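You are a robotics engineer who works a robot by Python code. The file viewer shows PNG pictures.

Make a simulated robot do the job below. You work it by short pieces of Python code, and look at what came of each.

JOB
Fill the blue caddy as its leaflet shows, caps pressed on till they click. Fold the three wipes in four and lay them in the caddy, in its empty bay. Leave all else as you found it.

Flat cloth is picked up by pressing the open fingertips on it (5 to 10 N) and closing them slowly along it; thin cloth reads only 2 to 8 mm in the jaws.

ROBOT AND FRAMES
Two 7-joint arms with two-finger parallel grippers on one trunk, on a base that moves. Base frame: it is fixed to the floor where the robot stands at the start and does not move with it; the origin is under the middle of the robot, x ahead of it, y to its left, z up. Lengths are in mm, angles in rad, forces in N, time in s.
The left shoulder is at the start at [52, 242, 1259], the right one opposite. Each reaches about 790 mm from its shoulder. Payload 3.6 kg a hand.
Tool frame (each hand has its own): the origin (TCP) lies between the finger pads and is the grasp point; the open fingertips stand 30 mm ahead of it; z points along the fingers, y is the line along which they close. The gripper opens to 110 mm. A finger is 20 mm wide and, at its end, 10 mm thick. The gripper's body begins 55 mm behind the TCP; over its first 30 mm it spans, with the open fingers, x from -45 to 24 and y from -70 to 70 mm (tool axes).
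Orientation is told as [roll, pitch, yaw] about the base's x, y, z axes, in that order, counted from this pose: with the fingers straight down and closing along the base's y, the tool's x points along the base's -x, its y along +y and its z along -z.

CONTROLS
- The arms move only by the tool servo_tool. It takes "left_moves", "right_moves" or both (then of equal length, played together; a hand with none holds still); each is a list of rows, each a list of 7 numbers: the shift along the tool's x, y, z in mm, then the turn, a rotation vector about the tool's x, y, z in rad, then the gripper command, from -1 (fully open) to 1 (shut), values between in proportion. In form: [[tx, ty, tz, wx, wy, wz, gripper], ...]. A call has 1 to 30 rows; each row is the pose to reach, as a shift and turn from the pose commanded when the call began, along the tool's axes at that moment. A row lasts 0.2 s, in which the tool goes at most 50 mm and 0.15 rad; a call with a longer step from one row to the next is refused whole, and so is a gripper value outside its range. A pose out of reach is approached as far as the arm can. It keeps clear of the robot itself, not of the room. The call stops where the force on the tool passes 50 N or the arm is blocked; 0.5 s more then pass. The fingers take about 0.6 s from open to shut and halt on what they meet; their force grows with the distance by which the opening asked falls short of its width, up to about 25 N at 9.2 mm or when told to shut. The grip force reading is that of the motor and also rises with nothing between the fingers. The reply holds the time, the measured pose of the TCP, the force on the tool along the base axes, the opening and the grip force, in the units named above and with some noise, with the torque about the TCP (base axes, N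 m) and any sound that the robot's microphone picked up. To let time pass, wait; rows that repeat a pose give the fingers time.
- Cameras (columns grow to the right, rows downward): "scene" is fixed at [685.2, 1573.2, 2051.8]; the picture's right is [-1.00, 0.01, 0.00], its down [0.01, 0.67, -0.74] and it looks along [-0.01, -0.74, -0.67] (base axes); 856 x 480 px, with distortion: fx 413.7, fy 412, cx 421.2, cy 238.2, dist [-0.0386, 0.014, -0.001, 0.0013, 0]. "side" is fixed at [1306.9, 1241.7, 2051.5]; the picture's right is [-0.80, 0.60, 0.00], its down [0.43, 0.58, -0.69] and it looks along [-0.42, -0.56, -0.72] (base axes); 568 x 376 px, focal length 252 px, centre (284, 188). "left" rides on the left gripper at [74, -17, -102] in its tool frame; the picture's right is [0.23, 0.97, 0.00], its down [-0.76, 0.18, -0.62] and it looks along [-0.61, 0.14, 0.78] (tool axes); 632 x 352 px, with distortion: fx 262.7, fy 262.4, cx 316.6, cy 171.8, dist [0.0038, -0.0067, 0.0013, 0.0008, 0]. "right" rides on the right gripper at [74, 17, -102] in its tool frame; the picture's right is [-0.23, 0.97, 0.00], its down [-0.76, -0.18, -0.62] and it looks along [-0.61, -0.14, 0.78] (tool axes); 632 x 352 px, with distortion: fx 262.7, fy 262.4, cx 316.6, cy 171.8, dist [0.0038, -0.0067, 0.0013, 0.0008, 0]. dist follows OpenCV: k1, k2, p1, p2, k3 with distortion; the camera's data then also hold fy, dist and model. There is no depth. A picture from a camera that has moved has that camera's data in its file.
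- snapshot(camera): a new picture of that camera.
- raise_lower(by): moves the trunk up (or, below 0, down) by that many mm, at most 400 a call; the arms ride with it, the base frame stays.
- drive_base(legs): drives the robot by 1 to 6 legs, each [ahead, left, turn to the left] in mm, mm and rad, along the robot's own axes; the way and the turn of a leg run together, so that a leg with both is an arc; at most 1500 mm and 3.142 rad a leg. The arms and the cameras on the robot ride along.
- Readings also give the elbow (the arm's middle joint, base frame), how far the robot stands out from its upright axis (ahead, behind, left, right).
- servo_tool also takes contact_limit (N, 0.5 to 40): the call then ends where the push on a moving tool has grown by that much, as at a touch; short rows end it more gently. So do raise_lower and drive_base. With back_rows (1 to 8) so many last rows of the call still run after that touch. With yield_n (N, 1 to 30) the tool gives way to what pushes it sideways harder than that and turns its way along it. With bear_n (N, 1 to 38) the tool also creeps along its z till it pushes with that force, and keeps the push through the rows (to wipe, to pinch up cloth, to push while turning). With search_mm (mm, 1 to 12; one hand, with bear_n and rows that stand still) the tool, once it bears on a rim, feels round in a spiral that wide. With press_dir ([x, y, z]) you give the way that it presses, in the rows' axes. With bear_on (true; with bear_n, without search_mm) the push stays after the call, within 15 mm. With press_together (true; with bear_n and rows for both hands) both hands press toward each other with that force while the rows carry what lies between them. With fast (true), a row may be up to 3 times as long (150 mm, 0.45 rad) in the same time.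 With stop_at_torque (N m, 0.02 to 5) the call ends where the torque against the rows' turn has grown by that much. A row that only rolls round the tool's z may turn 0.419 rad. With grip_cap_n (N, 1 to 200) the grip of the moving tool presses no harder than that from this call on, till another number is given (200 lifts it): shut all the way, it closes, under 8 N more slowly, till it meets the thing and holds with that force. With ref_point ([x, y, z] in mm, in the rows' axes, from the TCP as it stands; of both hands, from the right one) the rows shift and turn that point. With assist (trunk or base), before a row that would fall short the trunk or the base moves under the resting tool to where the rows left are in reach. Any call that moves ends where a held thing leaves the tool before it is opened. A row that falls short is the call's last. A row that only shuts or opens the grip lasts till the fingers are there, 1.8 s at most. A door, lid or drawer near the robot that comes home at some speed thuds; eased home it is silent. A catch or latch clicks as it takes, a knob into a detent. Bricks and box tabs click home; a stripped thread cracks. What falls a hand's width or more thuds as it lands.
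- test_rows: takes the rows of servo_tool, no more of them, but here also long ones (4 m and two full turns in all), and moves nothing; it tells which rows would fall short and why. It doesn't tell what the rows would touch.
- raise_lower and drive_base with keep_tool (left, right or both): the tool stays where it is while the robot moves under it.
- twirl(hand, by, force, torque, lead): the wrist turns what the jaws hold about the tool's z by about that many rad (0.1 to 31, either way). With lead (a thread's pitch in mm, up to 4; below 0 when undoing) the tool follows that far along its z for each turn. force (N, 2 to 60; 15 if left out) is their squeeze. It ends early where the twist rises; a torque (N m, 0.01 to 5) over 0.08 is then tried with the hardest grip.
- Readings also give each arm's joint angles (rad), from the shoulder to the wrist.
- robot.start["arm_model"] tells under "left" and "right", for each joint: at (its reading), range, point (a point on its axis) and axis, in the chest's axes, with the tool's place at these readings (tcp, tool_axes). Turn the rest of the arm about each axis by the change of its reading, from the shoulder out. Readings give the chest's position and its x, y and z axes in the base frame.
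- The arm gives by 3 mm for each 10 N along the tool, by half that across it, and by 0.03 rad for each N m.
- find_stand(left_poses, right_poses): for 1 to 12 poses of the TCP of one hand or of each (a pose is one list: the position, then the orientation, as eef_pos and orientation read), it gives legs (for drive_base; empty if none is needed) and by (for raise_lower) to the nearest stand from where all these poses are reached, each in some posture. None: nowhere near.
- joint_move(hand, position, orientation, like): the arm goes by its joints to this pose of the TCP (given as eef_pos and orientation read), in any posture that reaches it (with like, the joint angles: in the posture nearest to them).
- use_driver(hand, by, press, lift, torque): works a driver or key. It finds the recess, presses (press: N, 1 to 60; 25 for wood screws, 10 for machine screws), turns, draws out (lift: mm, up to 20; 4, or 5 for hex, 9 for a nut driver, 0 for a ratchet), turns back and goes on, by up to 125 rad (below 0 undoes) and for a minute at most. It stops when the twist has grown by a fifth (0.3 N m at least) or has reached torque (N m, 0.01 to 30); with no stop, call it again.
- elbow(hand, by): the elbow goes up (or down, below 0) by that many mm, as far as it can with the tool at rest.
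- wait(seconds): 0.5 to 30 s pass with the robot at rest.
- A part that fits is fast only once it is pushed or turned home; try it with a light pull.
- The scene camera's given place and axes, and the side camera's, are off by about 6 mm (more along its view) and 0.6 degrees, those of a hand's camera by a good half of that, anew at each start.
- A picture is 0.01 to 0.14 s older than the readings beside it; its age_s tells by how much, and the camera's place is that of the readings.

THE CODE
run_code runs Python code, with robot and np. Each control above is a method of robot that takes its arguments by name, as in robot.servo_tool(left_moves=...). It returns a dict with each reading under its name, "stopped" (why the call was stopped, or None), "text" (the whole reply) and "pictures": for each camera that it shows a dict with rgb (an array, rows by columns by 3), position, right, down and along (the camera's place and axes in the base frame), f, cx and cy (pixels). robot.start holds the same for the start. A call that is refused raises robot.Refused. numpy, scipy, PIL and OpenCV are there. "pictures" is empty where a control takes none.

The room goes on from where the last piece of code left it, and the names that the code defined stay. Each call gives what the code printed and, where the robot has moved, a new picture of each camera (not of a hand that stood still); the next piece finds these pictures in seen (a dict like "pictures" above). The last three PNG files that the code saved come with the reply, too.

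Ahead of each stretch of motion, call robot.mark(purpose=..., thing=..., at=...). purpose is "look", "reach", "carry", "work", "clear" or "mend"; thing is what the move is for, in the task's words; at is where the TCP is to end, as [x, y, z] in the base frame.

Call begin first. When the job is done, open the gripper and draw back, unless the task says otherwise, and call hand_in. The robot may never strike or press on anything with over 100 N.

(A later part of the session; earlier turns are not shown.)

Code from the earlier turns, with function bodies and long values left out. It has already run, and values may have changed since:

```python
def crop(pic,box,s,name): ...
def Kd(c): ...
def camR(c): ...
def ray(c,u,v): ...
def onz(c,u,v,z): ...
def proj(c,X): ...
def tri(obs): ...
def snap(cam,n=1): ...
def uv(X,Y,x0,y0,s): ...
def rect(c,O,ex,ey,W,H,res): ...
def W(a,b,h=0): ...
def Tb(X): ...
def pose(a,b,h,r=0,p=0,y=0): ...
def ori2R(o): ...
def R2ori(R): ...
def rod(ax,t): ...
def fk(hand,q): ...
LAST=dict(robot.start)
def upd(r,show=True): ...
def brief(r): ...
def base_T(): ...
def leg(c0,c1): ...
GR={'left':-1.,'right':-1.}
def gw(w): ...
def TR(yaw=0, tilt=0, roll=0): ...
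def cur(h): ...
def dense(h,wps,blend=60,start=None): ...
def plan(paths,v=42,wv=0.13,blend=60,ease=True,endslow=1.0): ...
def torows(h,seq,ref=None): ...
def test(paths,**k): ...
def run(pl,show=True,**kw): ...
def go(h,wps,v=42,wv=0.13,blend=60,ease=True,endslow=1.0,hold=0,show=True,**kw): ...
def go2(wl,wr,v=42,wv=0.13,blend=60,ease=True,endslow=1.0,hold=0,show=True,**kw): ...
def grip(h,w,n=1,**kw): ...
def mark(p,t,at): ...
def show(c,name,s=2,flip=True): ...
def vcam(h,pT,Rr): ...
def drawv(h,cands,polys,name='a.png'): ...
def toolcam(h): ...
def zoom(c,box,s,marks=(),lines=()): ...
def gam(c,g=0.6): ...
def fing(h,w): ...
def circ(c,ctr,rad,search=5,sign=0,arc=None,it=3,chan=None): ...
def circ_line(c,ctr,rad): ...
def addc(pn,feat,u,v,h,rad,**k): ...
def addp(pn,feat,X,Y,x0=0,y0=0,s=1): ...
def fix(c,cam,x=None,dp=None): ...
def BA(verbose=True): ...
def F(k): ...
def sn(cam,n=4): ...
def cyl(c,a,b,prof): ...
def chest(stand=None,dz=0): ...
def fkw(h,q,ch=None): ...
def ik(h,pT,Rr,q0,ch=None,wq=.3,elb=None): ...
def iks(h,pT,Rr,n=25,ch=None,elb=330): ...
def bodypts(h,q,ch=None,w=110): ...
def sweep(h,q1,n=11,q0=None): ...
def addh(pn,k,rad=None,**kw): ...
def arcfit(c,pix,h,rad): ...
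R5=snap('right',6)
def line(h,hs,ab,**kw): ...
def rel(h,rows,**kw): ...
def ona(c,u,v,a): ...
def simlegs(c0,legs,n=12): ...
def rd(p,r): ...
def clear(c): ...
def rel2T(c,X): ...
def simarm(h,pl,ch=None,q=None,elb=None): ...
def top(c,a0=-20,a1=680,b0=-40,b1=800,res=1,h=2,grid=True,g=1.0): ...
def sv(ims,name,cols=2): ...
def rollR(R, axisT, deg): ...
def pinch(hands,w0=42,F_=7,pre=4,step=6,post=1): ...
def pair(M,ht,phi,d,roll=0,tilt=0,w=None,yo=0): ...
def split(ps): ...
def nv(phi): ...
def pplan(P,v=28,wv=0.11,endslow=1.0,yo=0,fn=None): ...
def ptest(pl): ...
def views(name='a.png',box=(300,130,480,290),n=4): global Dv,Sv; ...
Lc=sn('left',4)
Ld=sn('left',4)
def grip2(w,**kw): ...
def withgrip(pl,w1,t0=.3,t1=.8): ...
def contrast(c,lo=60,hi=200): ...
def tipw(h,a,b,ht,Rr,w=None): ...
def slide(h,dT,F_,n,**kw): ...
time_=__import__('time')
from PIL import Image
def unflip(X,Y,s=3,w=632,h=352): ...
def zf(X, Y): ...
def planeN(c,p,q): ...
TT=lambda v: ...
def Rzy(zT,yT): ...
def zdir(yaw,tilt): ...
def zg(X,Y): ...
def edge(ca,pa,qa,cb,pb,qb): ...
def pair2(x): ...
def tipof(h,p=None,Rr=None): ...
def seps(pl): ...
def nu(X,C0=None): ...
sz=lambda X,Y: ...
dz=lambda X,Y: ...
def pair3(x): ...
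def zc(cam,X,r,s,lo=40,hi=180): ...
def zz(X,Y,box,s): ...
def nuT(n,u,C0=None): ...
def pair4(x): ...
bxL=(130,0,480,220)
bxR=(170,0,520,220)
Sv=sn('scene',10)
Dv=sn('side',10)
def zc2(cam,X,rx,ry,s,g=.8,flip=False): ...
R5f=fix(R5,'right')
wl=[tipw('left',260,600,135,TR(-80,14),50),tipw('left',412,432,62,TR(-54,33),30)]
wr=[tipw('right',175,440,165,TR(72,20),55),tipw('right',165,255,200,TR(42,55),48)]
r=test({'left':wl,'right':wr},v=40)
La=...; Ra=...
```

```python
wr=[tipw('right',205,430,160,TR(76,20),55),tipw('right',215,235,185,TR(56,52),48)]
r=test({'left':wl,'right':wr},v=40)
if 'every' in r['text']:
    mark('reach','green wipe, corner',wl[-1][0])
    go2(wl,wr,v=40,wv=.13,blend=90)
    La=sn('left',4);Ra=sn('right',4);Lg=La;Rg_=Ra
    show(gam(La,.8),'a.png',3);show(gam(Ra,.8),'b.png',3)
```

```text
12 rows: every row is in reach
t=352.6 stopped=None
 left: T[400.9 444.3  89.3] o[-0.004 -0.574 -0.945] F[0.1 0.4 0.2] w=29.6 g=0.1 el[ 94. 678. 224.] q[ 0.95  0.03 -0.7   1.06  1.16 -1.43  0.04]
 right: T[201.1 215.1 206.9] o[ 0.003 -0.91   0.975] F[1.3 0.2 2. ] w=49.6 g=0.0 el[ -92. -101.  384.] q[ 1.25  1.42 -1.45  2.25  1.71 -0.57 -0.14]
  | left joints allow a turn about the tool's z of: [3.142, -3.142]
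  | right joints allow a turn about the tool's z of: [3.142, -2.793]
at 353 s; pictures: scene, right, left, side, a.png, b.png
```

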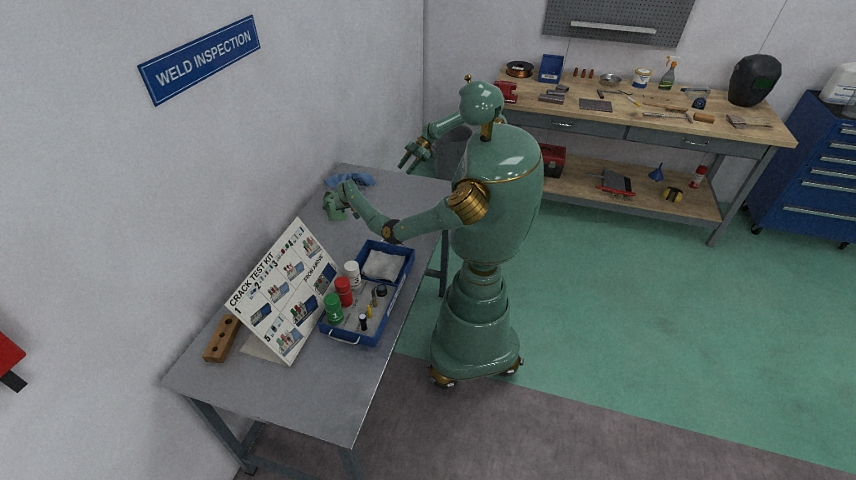

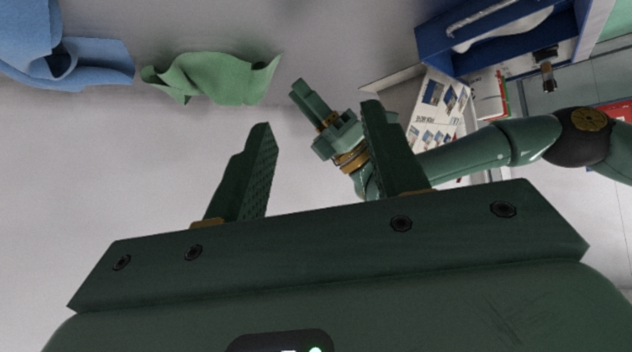

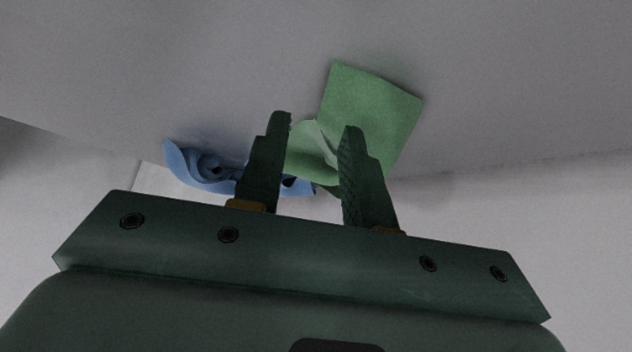

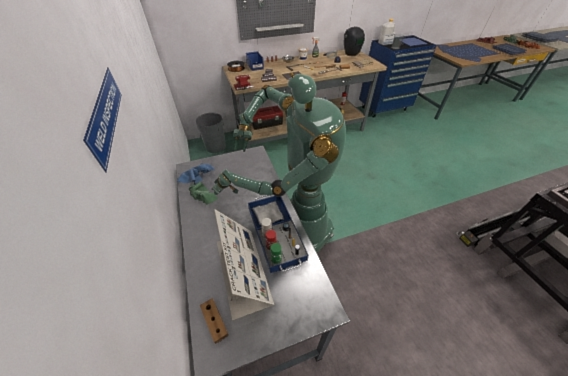

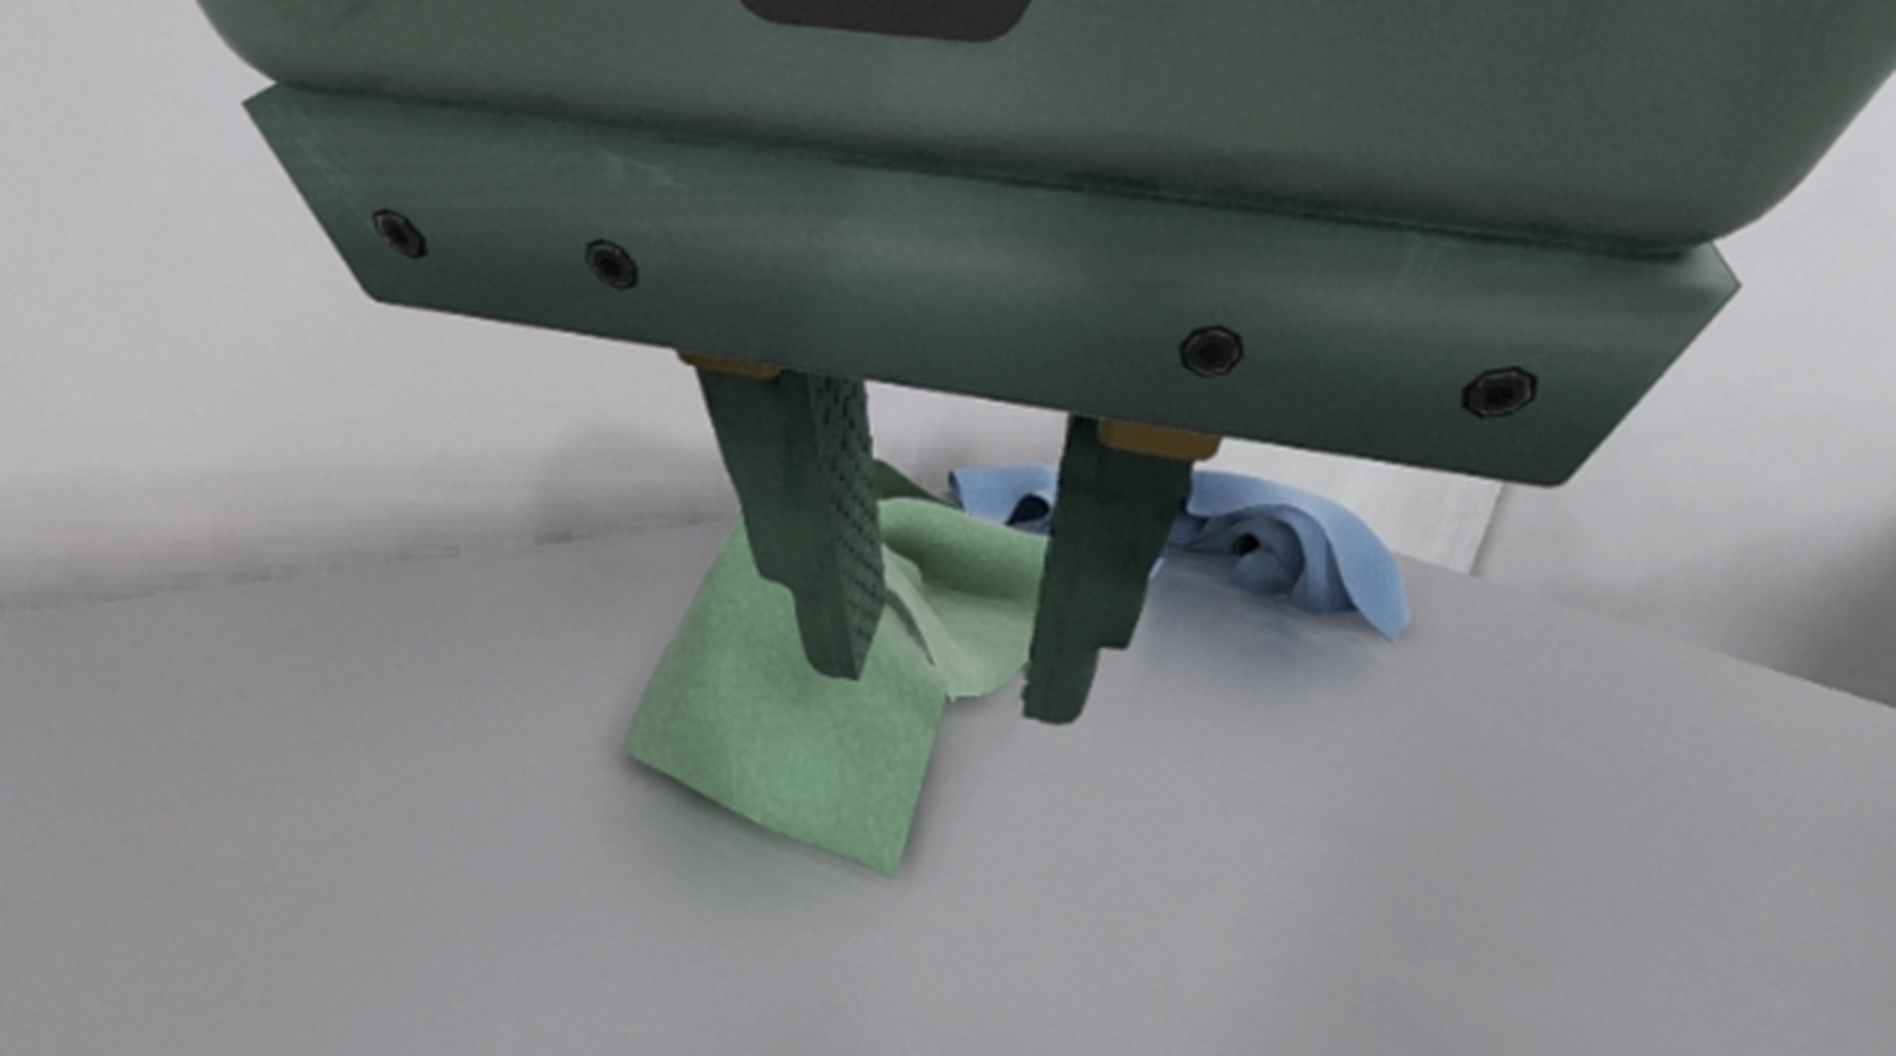

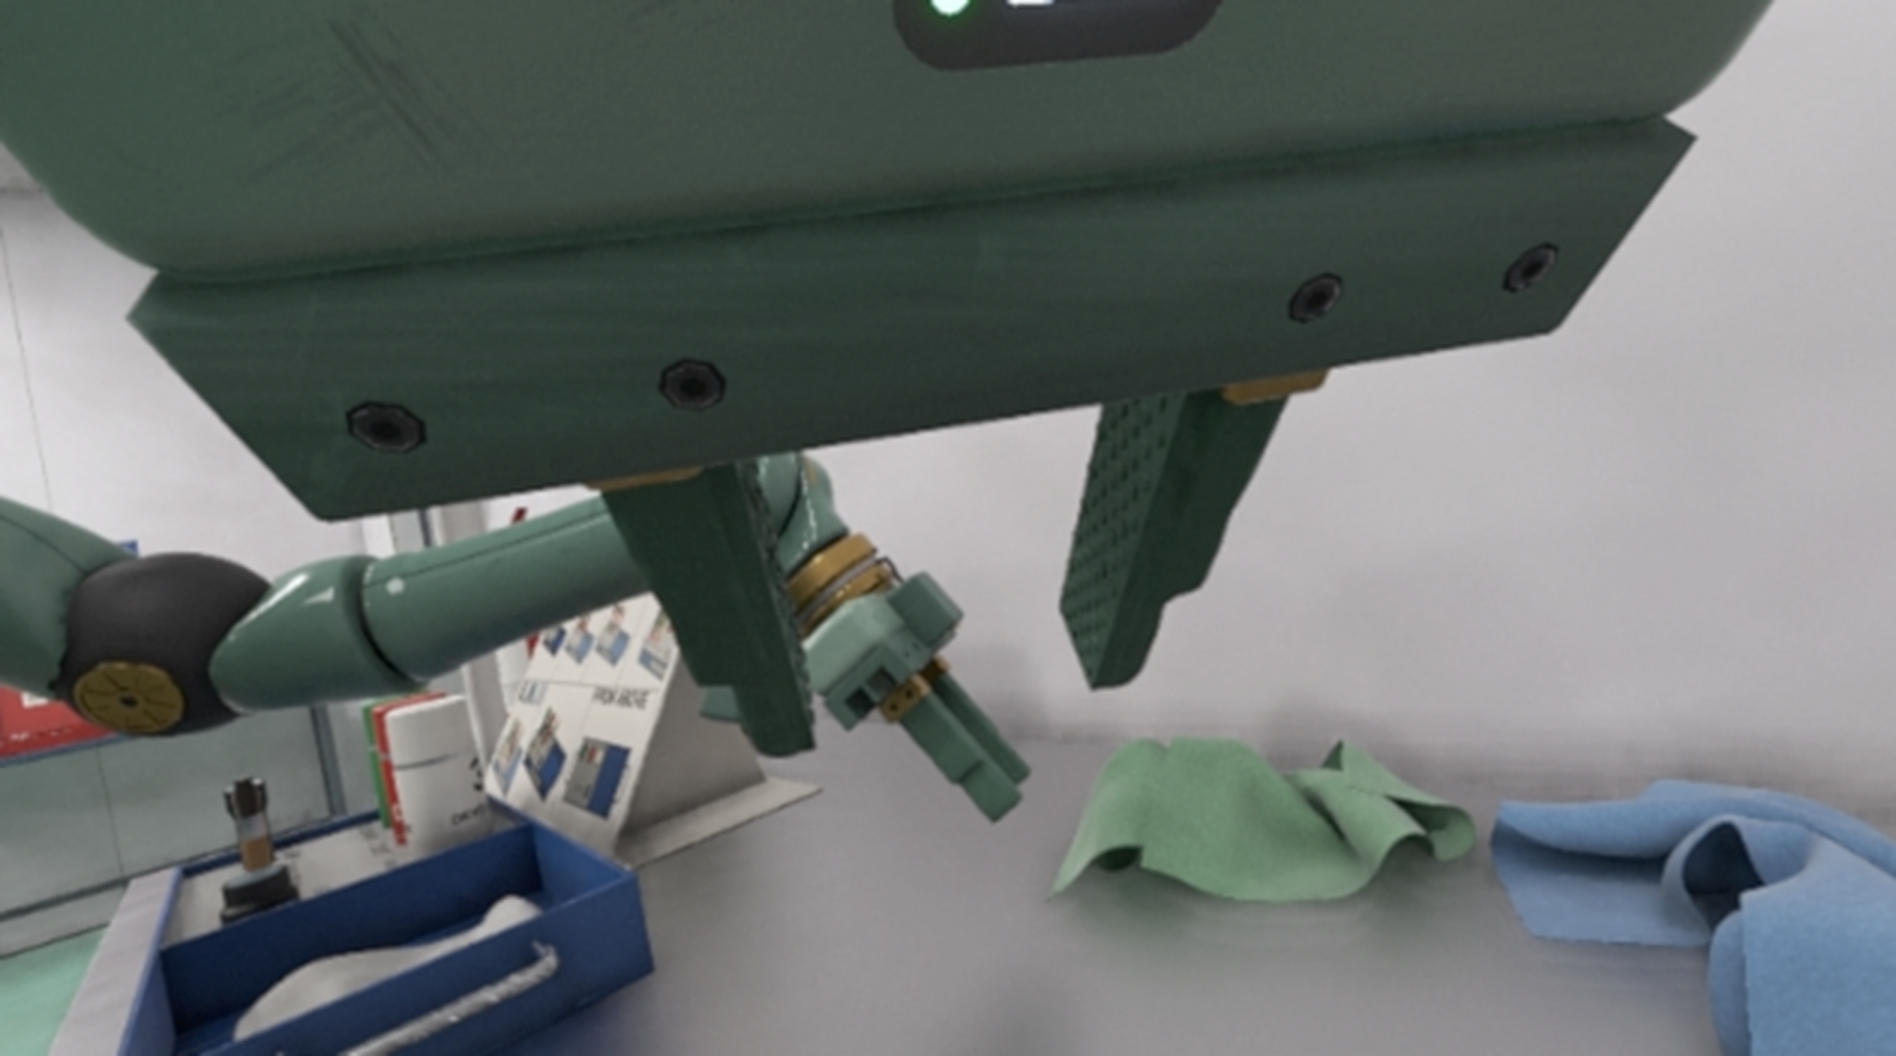

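```python
Xc,e=tri([(La,*unflip(893,877)),(Ra,*unflip(1050,897))]);print('corner',Tb(Xc).round(1),e)
X2,e=tri([(La,*unflip(626,748)),(Sv,*uv(292,725,*(proj(Sv,[W(520,250,15)])[0].round()-[38,32]),12))]);print('edge A end',Tb(X2).round(1),e)
X3,e=tri([(La,*unflip(952,700)),(Ra,*unflip(1140,866))]);print('other tip',Tb(X3).round(1),e)
def planeHit(c,p,n,o):
    oo,r=ray(c,*p);return oo+r*((o-oo)@n)/(r@n)
nB=planeN(La,unflip(893,877),unflip(945,700))
for p in [(1075,877),(1095,856),(1115,846)]: print('edge B',Tb(planeHit(Ra,unflip(*p),nB,La['position'])).round(1))
sv([top(La,380,600,300,500,.3,h=3)],'a.png')
```

```text
corner [421.4 427.2   6.6] [4.069025478453362, 4.069025478453379]
edge A end [496.2 455.4   3.6] [0.8938433147639508, 0.8938433147637662]
other tip [449.9 383.6  21.7] [2.4728770221983734, 2.472877022198206]
edge B [429.7 410.6  21.4]
edge B [436.4 400.   32.1]
edge B [443.  390.8  36.6]
at 353 s; pictures: a.png
```

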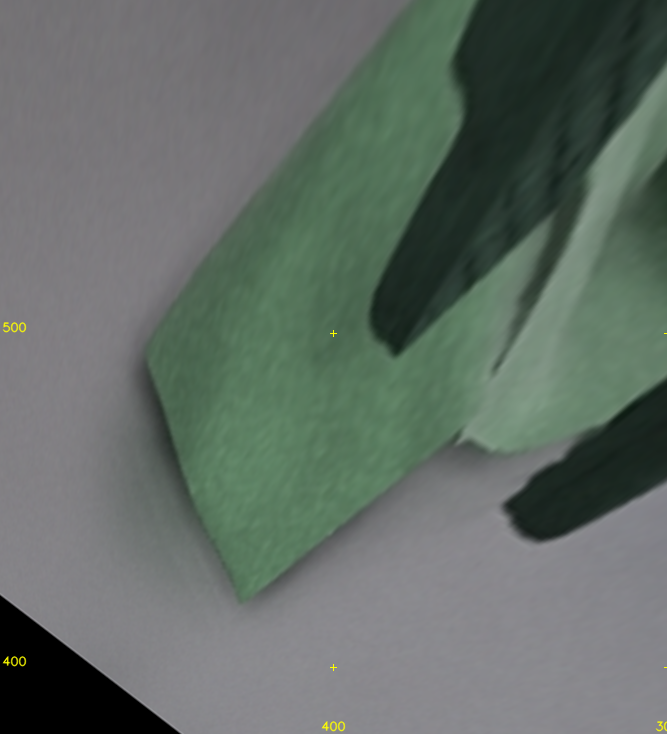

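```python
def pinchd(h,w0,F_=7,pre=3,step=7,post=1):
    Rr=cur(h)[1];dn=[float(x) for x in Rr.T@np.array([0,0,-1.])]
    ws=[w0]*pre+list(np.arange(w0-step,3,-step))+[0]*(1+post)
    r=robot.servo_tool(**{h+'_moves':[[0,0,0,0,0,0,gw(w)] for w in ws]},bear_n=F_,press_dir=dn)
    GR[h]=1.;return upd(r)
eB=np.array([np.cos(np.radians(-54)),np.sin(np.radians(-54))]);eP=np.array([-eB[1],eB[0]])
t=np.array([420,427])+24*eB+21*eP
p=tipw('left',*t,9,TR(-54,33),28);p0=tipw('left',*(t-3*eB),30,TR(-54,33),28)
r=test({'left':[p0,p]})
if 'every' in r['text']:
    mark('reach','green wipe, corner',p[0])
    go('left',[p0,p],v=20,blend=15)
    La=sn('left',2);Ra=sn('right',2)
    sv([zoom(gam(La,.8),(220,20,460,200),4)[::-1,::-1],zoom(gam(Ra,.8),(200,20,320,110),8)[::-1,::-1]],'a.png')
```

```text
4 rows: every row is in reach
t=354.6 stopped=None
 left: T[440.7 433.3  37.9] o[ 0.    -0.576 -0.94 ] F[ 0.3  1.1 -0.2] w=29.6 g=0.0 el[121. 602. 297.] q[ 1.19 -0.22 -0.65  0.23  1.16 -1.   -0.5 ]
 right: T[201.1 215.2 206.8] o[ 0.003 -0.91   0.975] F[ 0.9 -0.2  1.8] w=49.6 g=0.1 el[ -92. -101.  384.] q[ 1.25  1.42 -1.46  2.25  1.71 -0.57 -0.14]
  | left joints allow a turn about the tool's z of: [2.443, -3.491]
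at 355 s; pictures: scene, left, side, a.png
```

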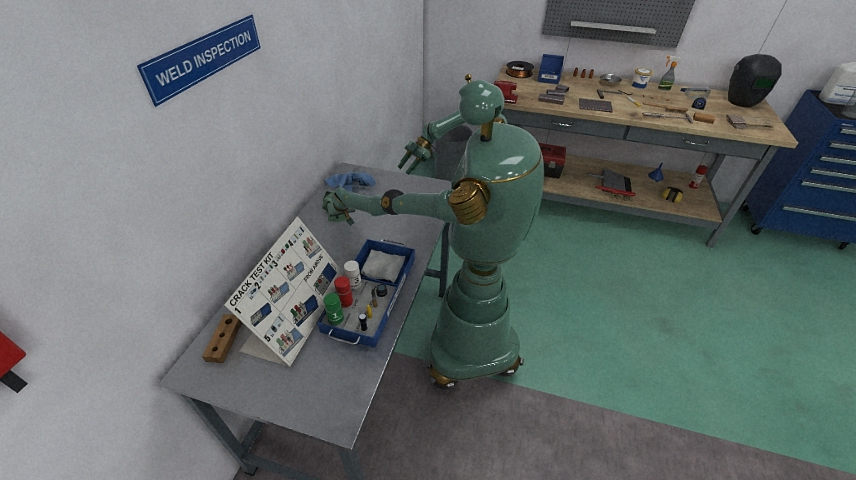

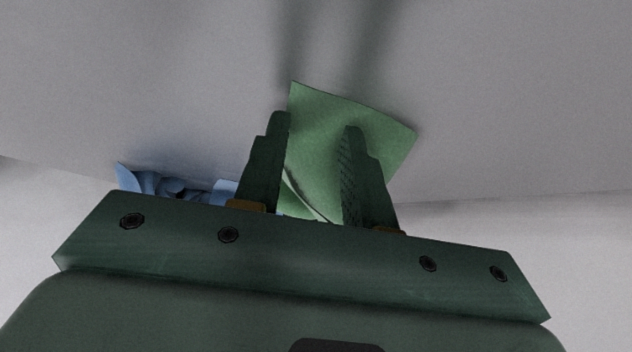

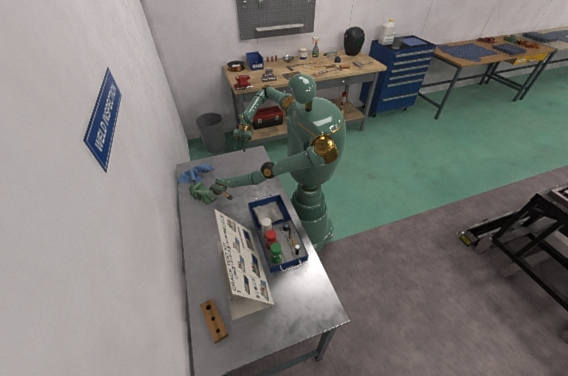

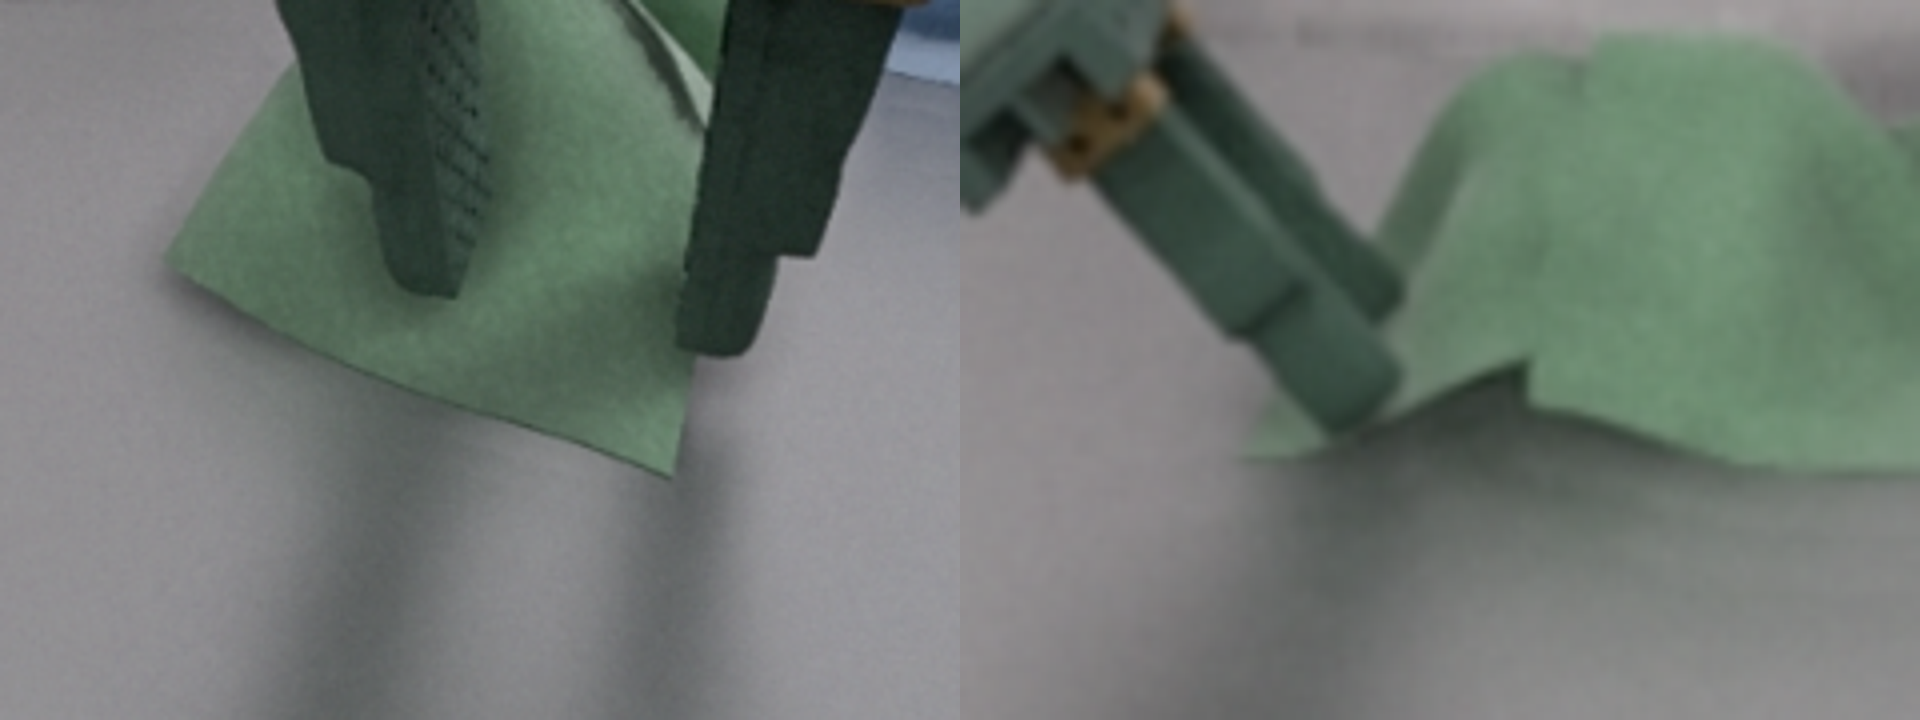

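```python
t2=t+6*eP-1*eB
p0=tipw('left',*(t+3*eP),13,TR(-53,36),28);p=tipw('left',*t2,9,TR(-52,38),28)
q,e=ik('left',tipw('left',*t2,4,TR(-52,38))[0],TR(-52,38),np.array(LAST['left_joint angles']));print(q.round(2),e)
r=test({'left':[p0,p]})
if 'every' in r['text']:
    mark('reach','green wipe, corner',p[0])
    go('left',[p0,p],v=10,blend=5,show=False)
    pinchd('left',28,F_=7,pre=3,step=7)
    La=sn('left',2);Ra=sn('right',2)
    sv([zoom(gam(La,.8),(220,20,460,200),4)[::-1,::-1],zoom(gam(Ra,.8),(200,20,320,110),8)[::-1,::-1]],'a.png')
```

```text
[ 1.08 -0.14 -0.65  0.43  1.15 -0.96 -0.46] 0.0008030010066196198
3 rows: every row is in reach
t=363.5 stopped=None
 left: T[445.3 437.5  32.9] o[-0.002 -0.67  -0.91 ] F[0.4 0.3 6.1] w=2.3 g=3.9 el[112. 627. 262.] q[ 1.08 -0.14 -0.64  0.44  1.15 -0.96 -0.46]
 right: T[200.8 215.2 206.9] o[ 0.003 -0.91   0.975] F[ 1.  -0.1  2. ] w=49.6 g=0.0 el[ -91. -101.  383.] q[ 1.25  1.42 -1.45  2.25  1.71 -0.57 -0.14]
  | left joints allow a turn about the tool's z of: [2.443, -3.491]
at 363 s; pictures: scene, left, side, a.png
```

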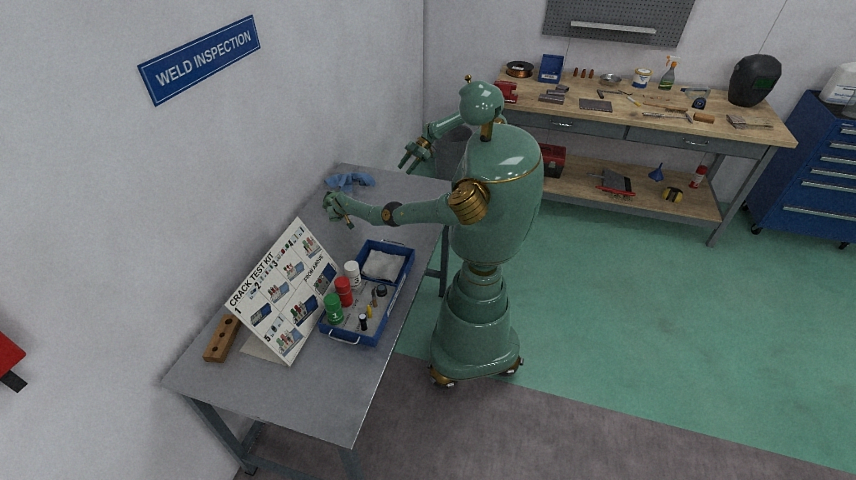

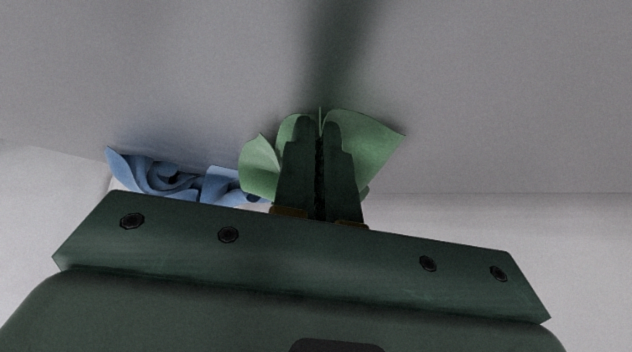

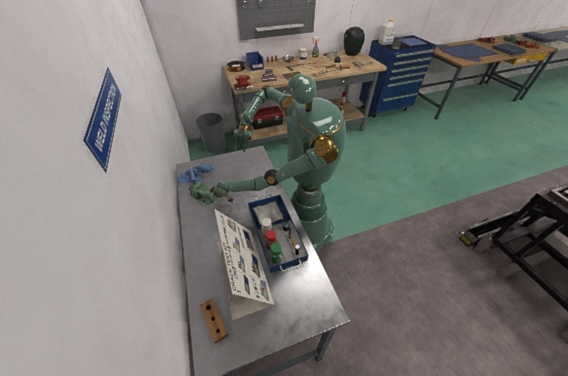

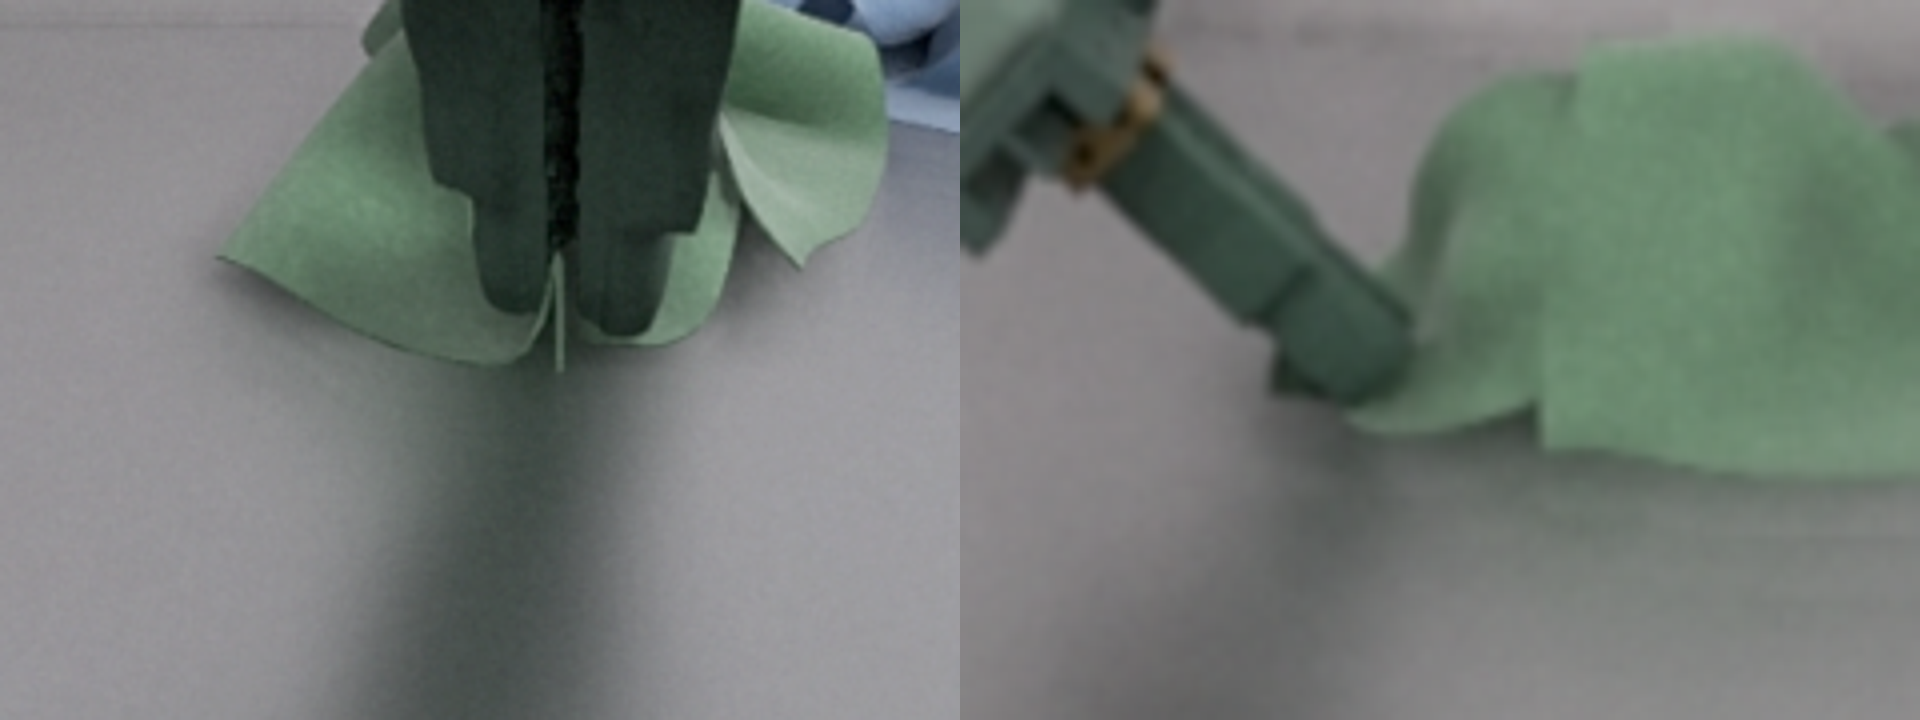

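```python
wl=[tipw('left',440,422,110,TR(-53,38)),tipw('left',380,418,300,TR(-56,42)),tipw('left',305,415,440,TR(-58,46))]
r=test({'left':wl},v=36)
if 'every' in r['text']:
    mark('work','green wipe, lift by its corner',wl[-1][0])
    go('left',wl,v=36,blend=80,endslow=1.6);time_.sleep(1.5)
    La=sn('left',3);Ra=sn('right',4);views('a.png',(310,90,450,240))
    show(gam(Ra,.7),'b.png',3)
```

```text
15 rows: every row is in reach
t=366.8 stopped=None
 left: T[293.7 430.7 461.4] o[ 0.    -0.789 -1.01 ] F[ 0.5  0.4 -0.3] w=2.3 g=2.7 el[152. 716. 372.] q[ 1.46  0.15 -0.64  1.68  1.88 -2.12  0.93]
 right: T[201.4 214.9 206.6] o[ 0.003 -0.91   0.975] F[ 1.1 -0.3  1.9] w=49.6 g=0.1 el[ -91. -101.  384.] q[ 1.25  1.42 -1.46  2.25  1.71 -0.57 -0.14]
  | left joints allow a turn about the tool's z of: [4.189, -2.269]
at 370 s; pictures: scene, left, side, a.png, b.png
```

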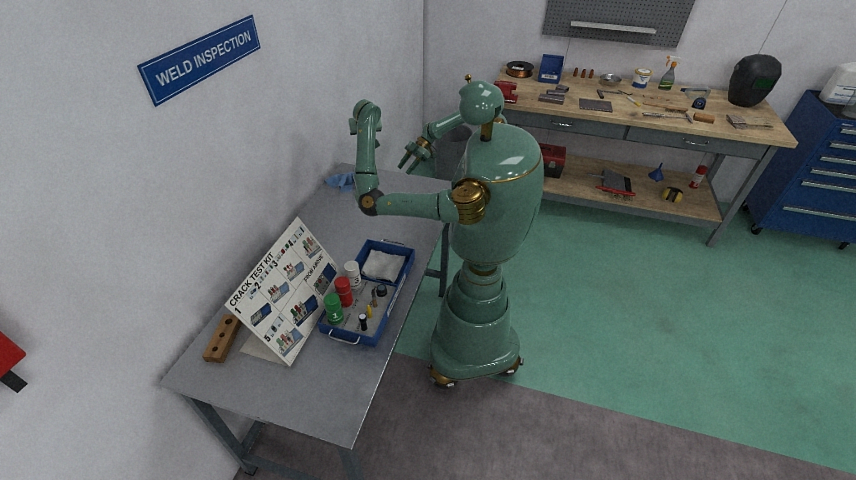

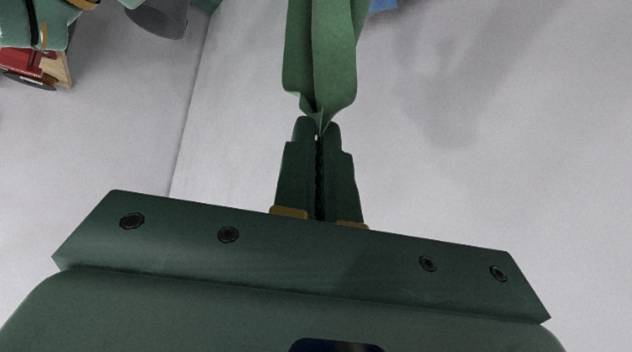

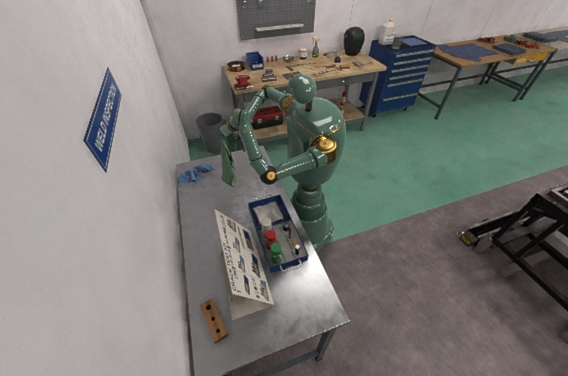

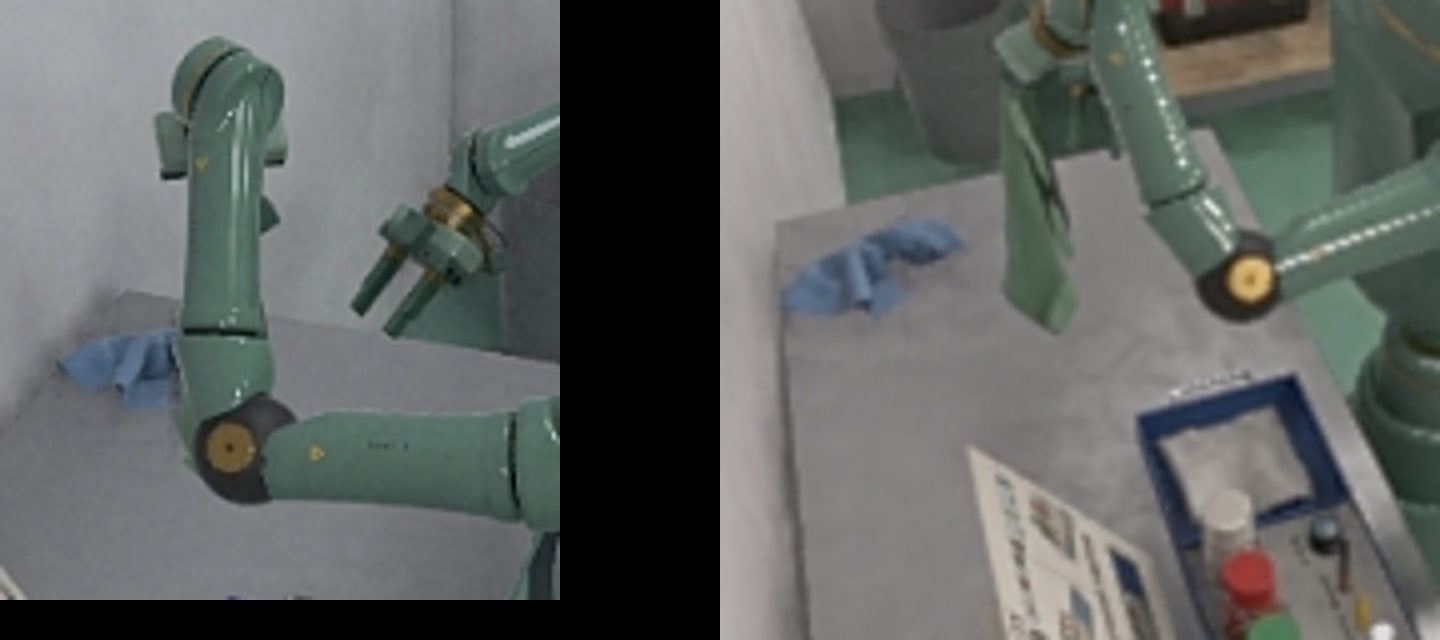

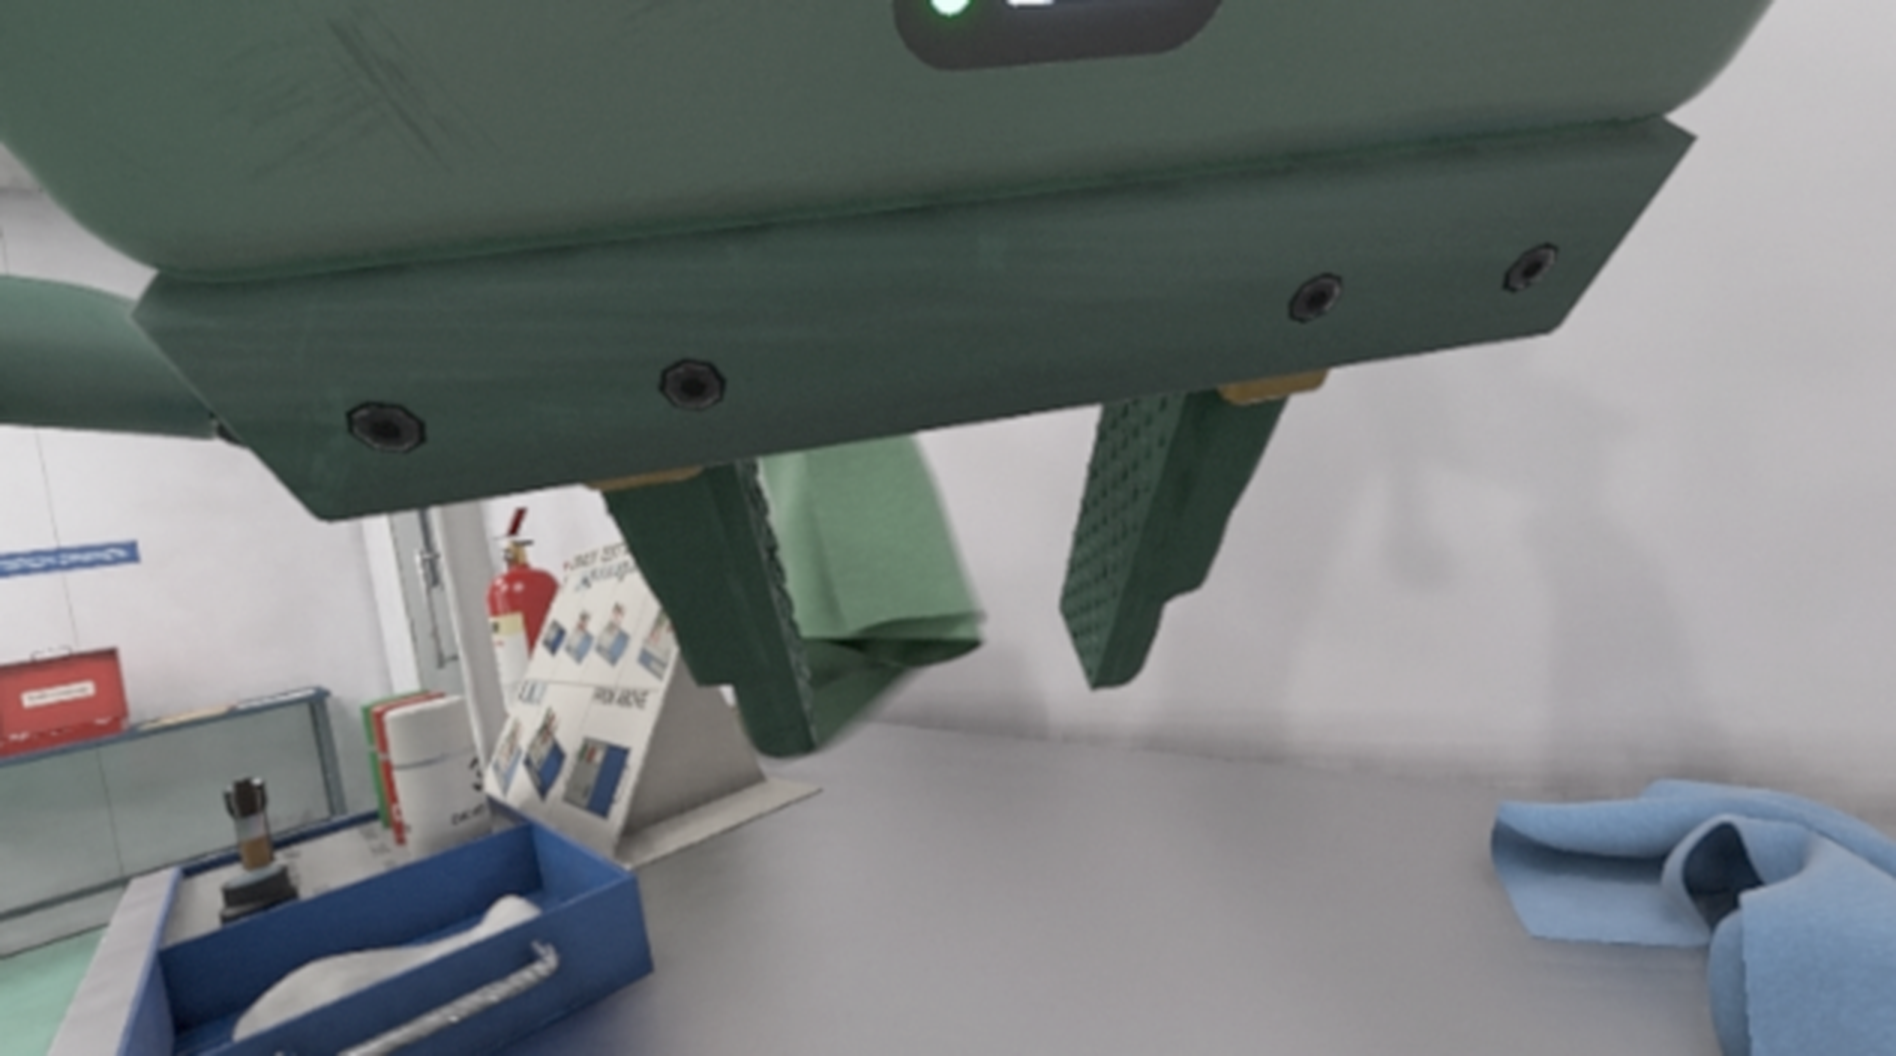

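```python
time_.sleep(2)
La=sn('left',2);Ra=sn('right',2);Dv=sn('side',3);Sv=sn('scene',3)
sv([zoom(gam(Ra,.6),(280,70,410,220),6)[::-1,::-1],zoom(gam(Dv,.7),(210,130,250,192),15)],'a.png')
sv([zoom(gam(La,.6),(240,0,400,150),6)[::-1,::-1],zoom(gam(Sv,.7),(340,110,400,225),8)],'b.png')
```

```text
at 372 s; pictures: a.png, b.png
```

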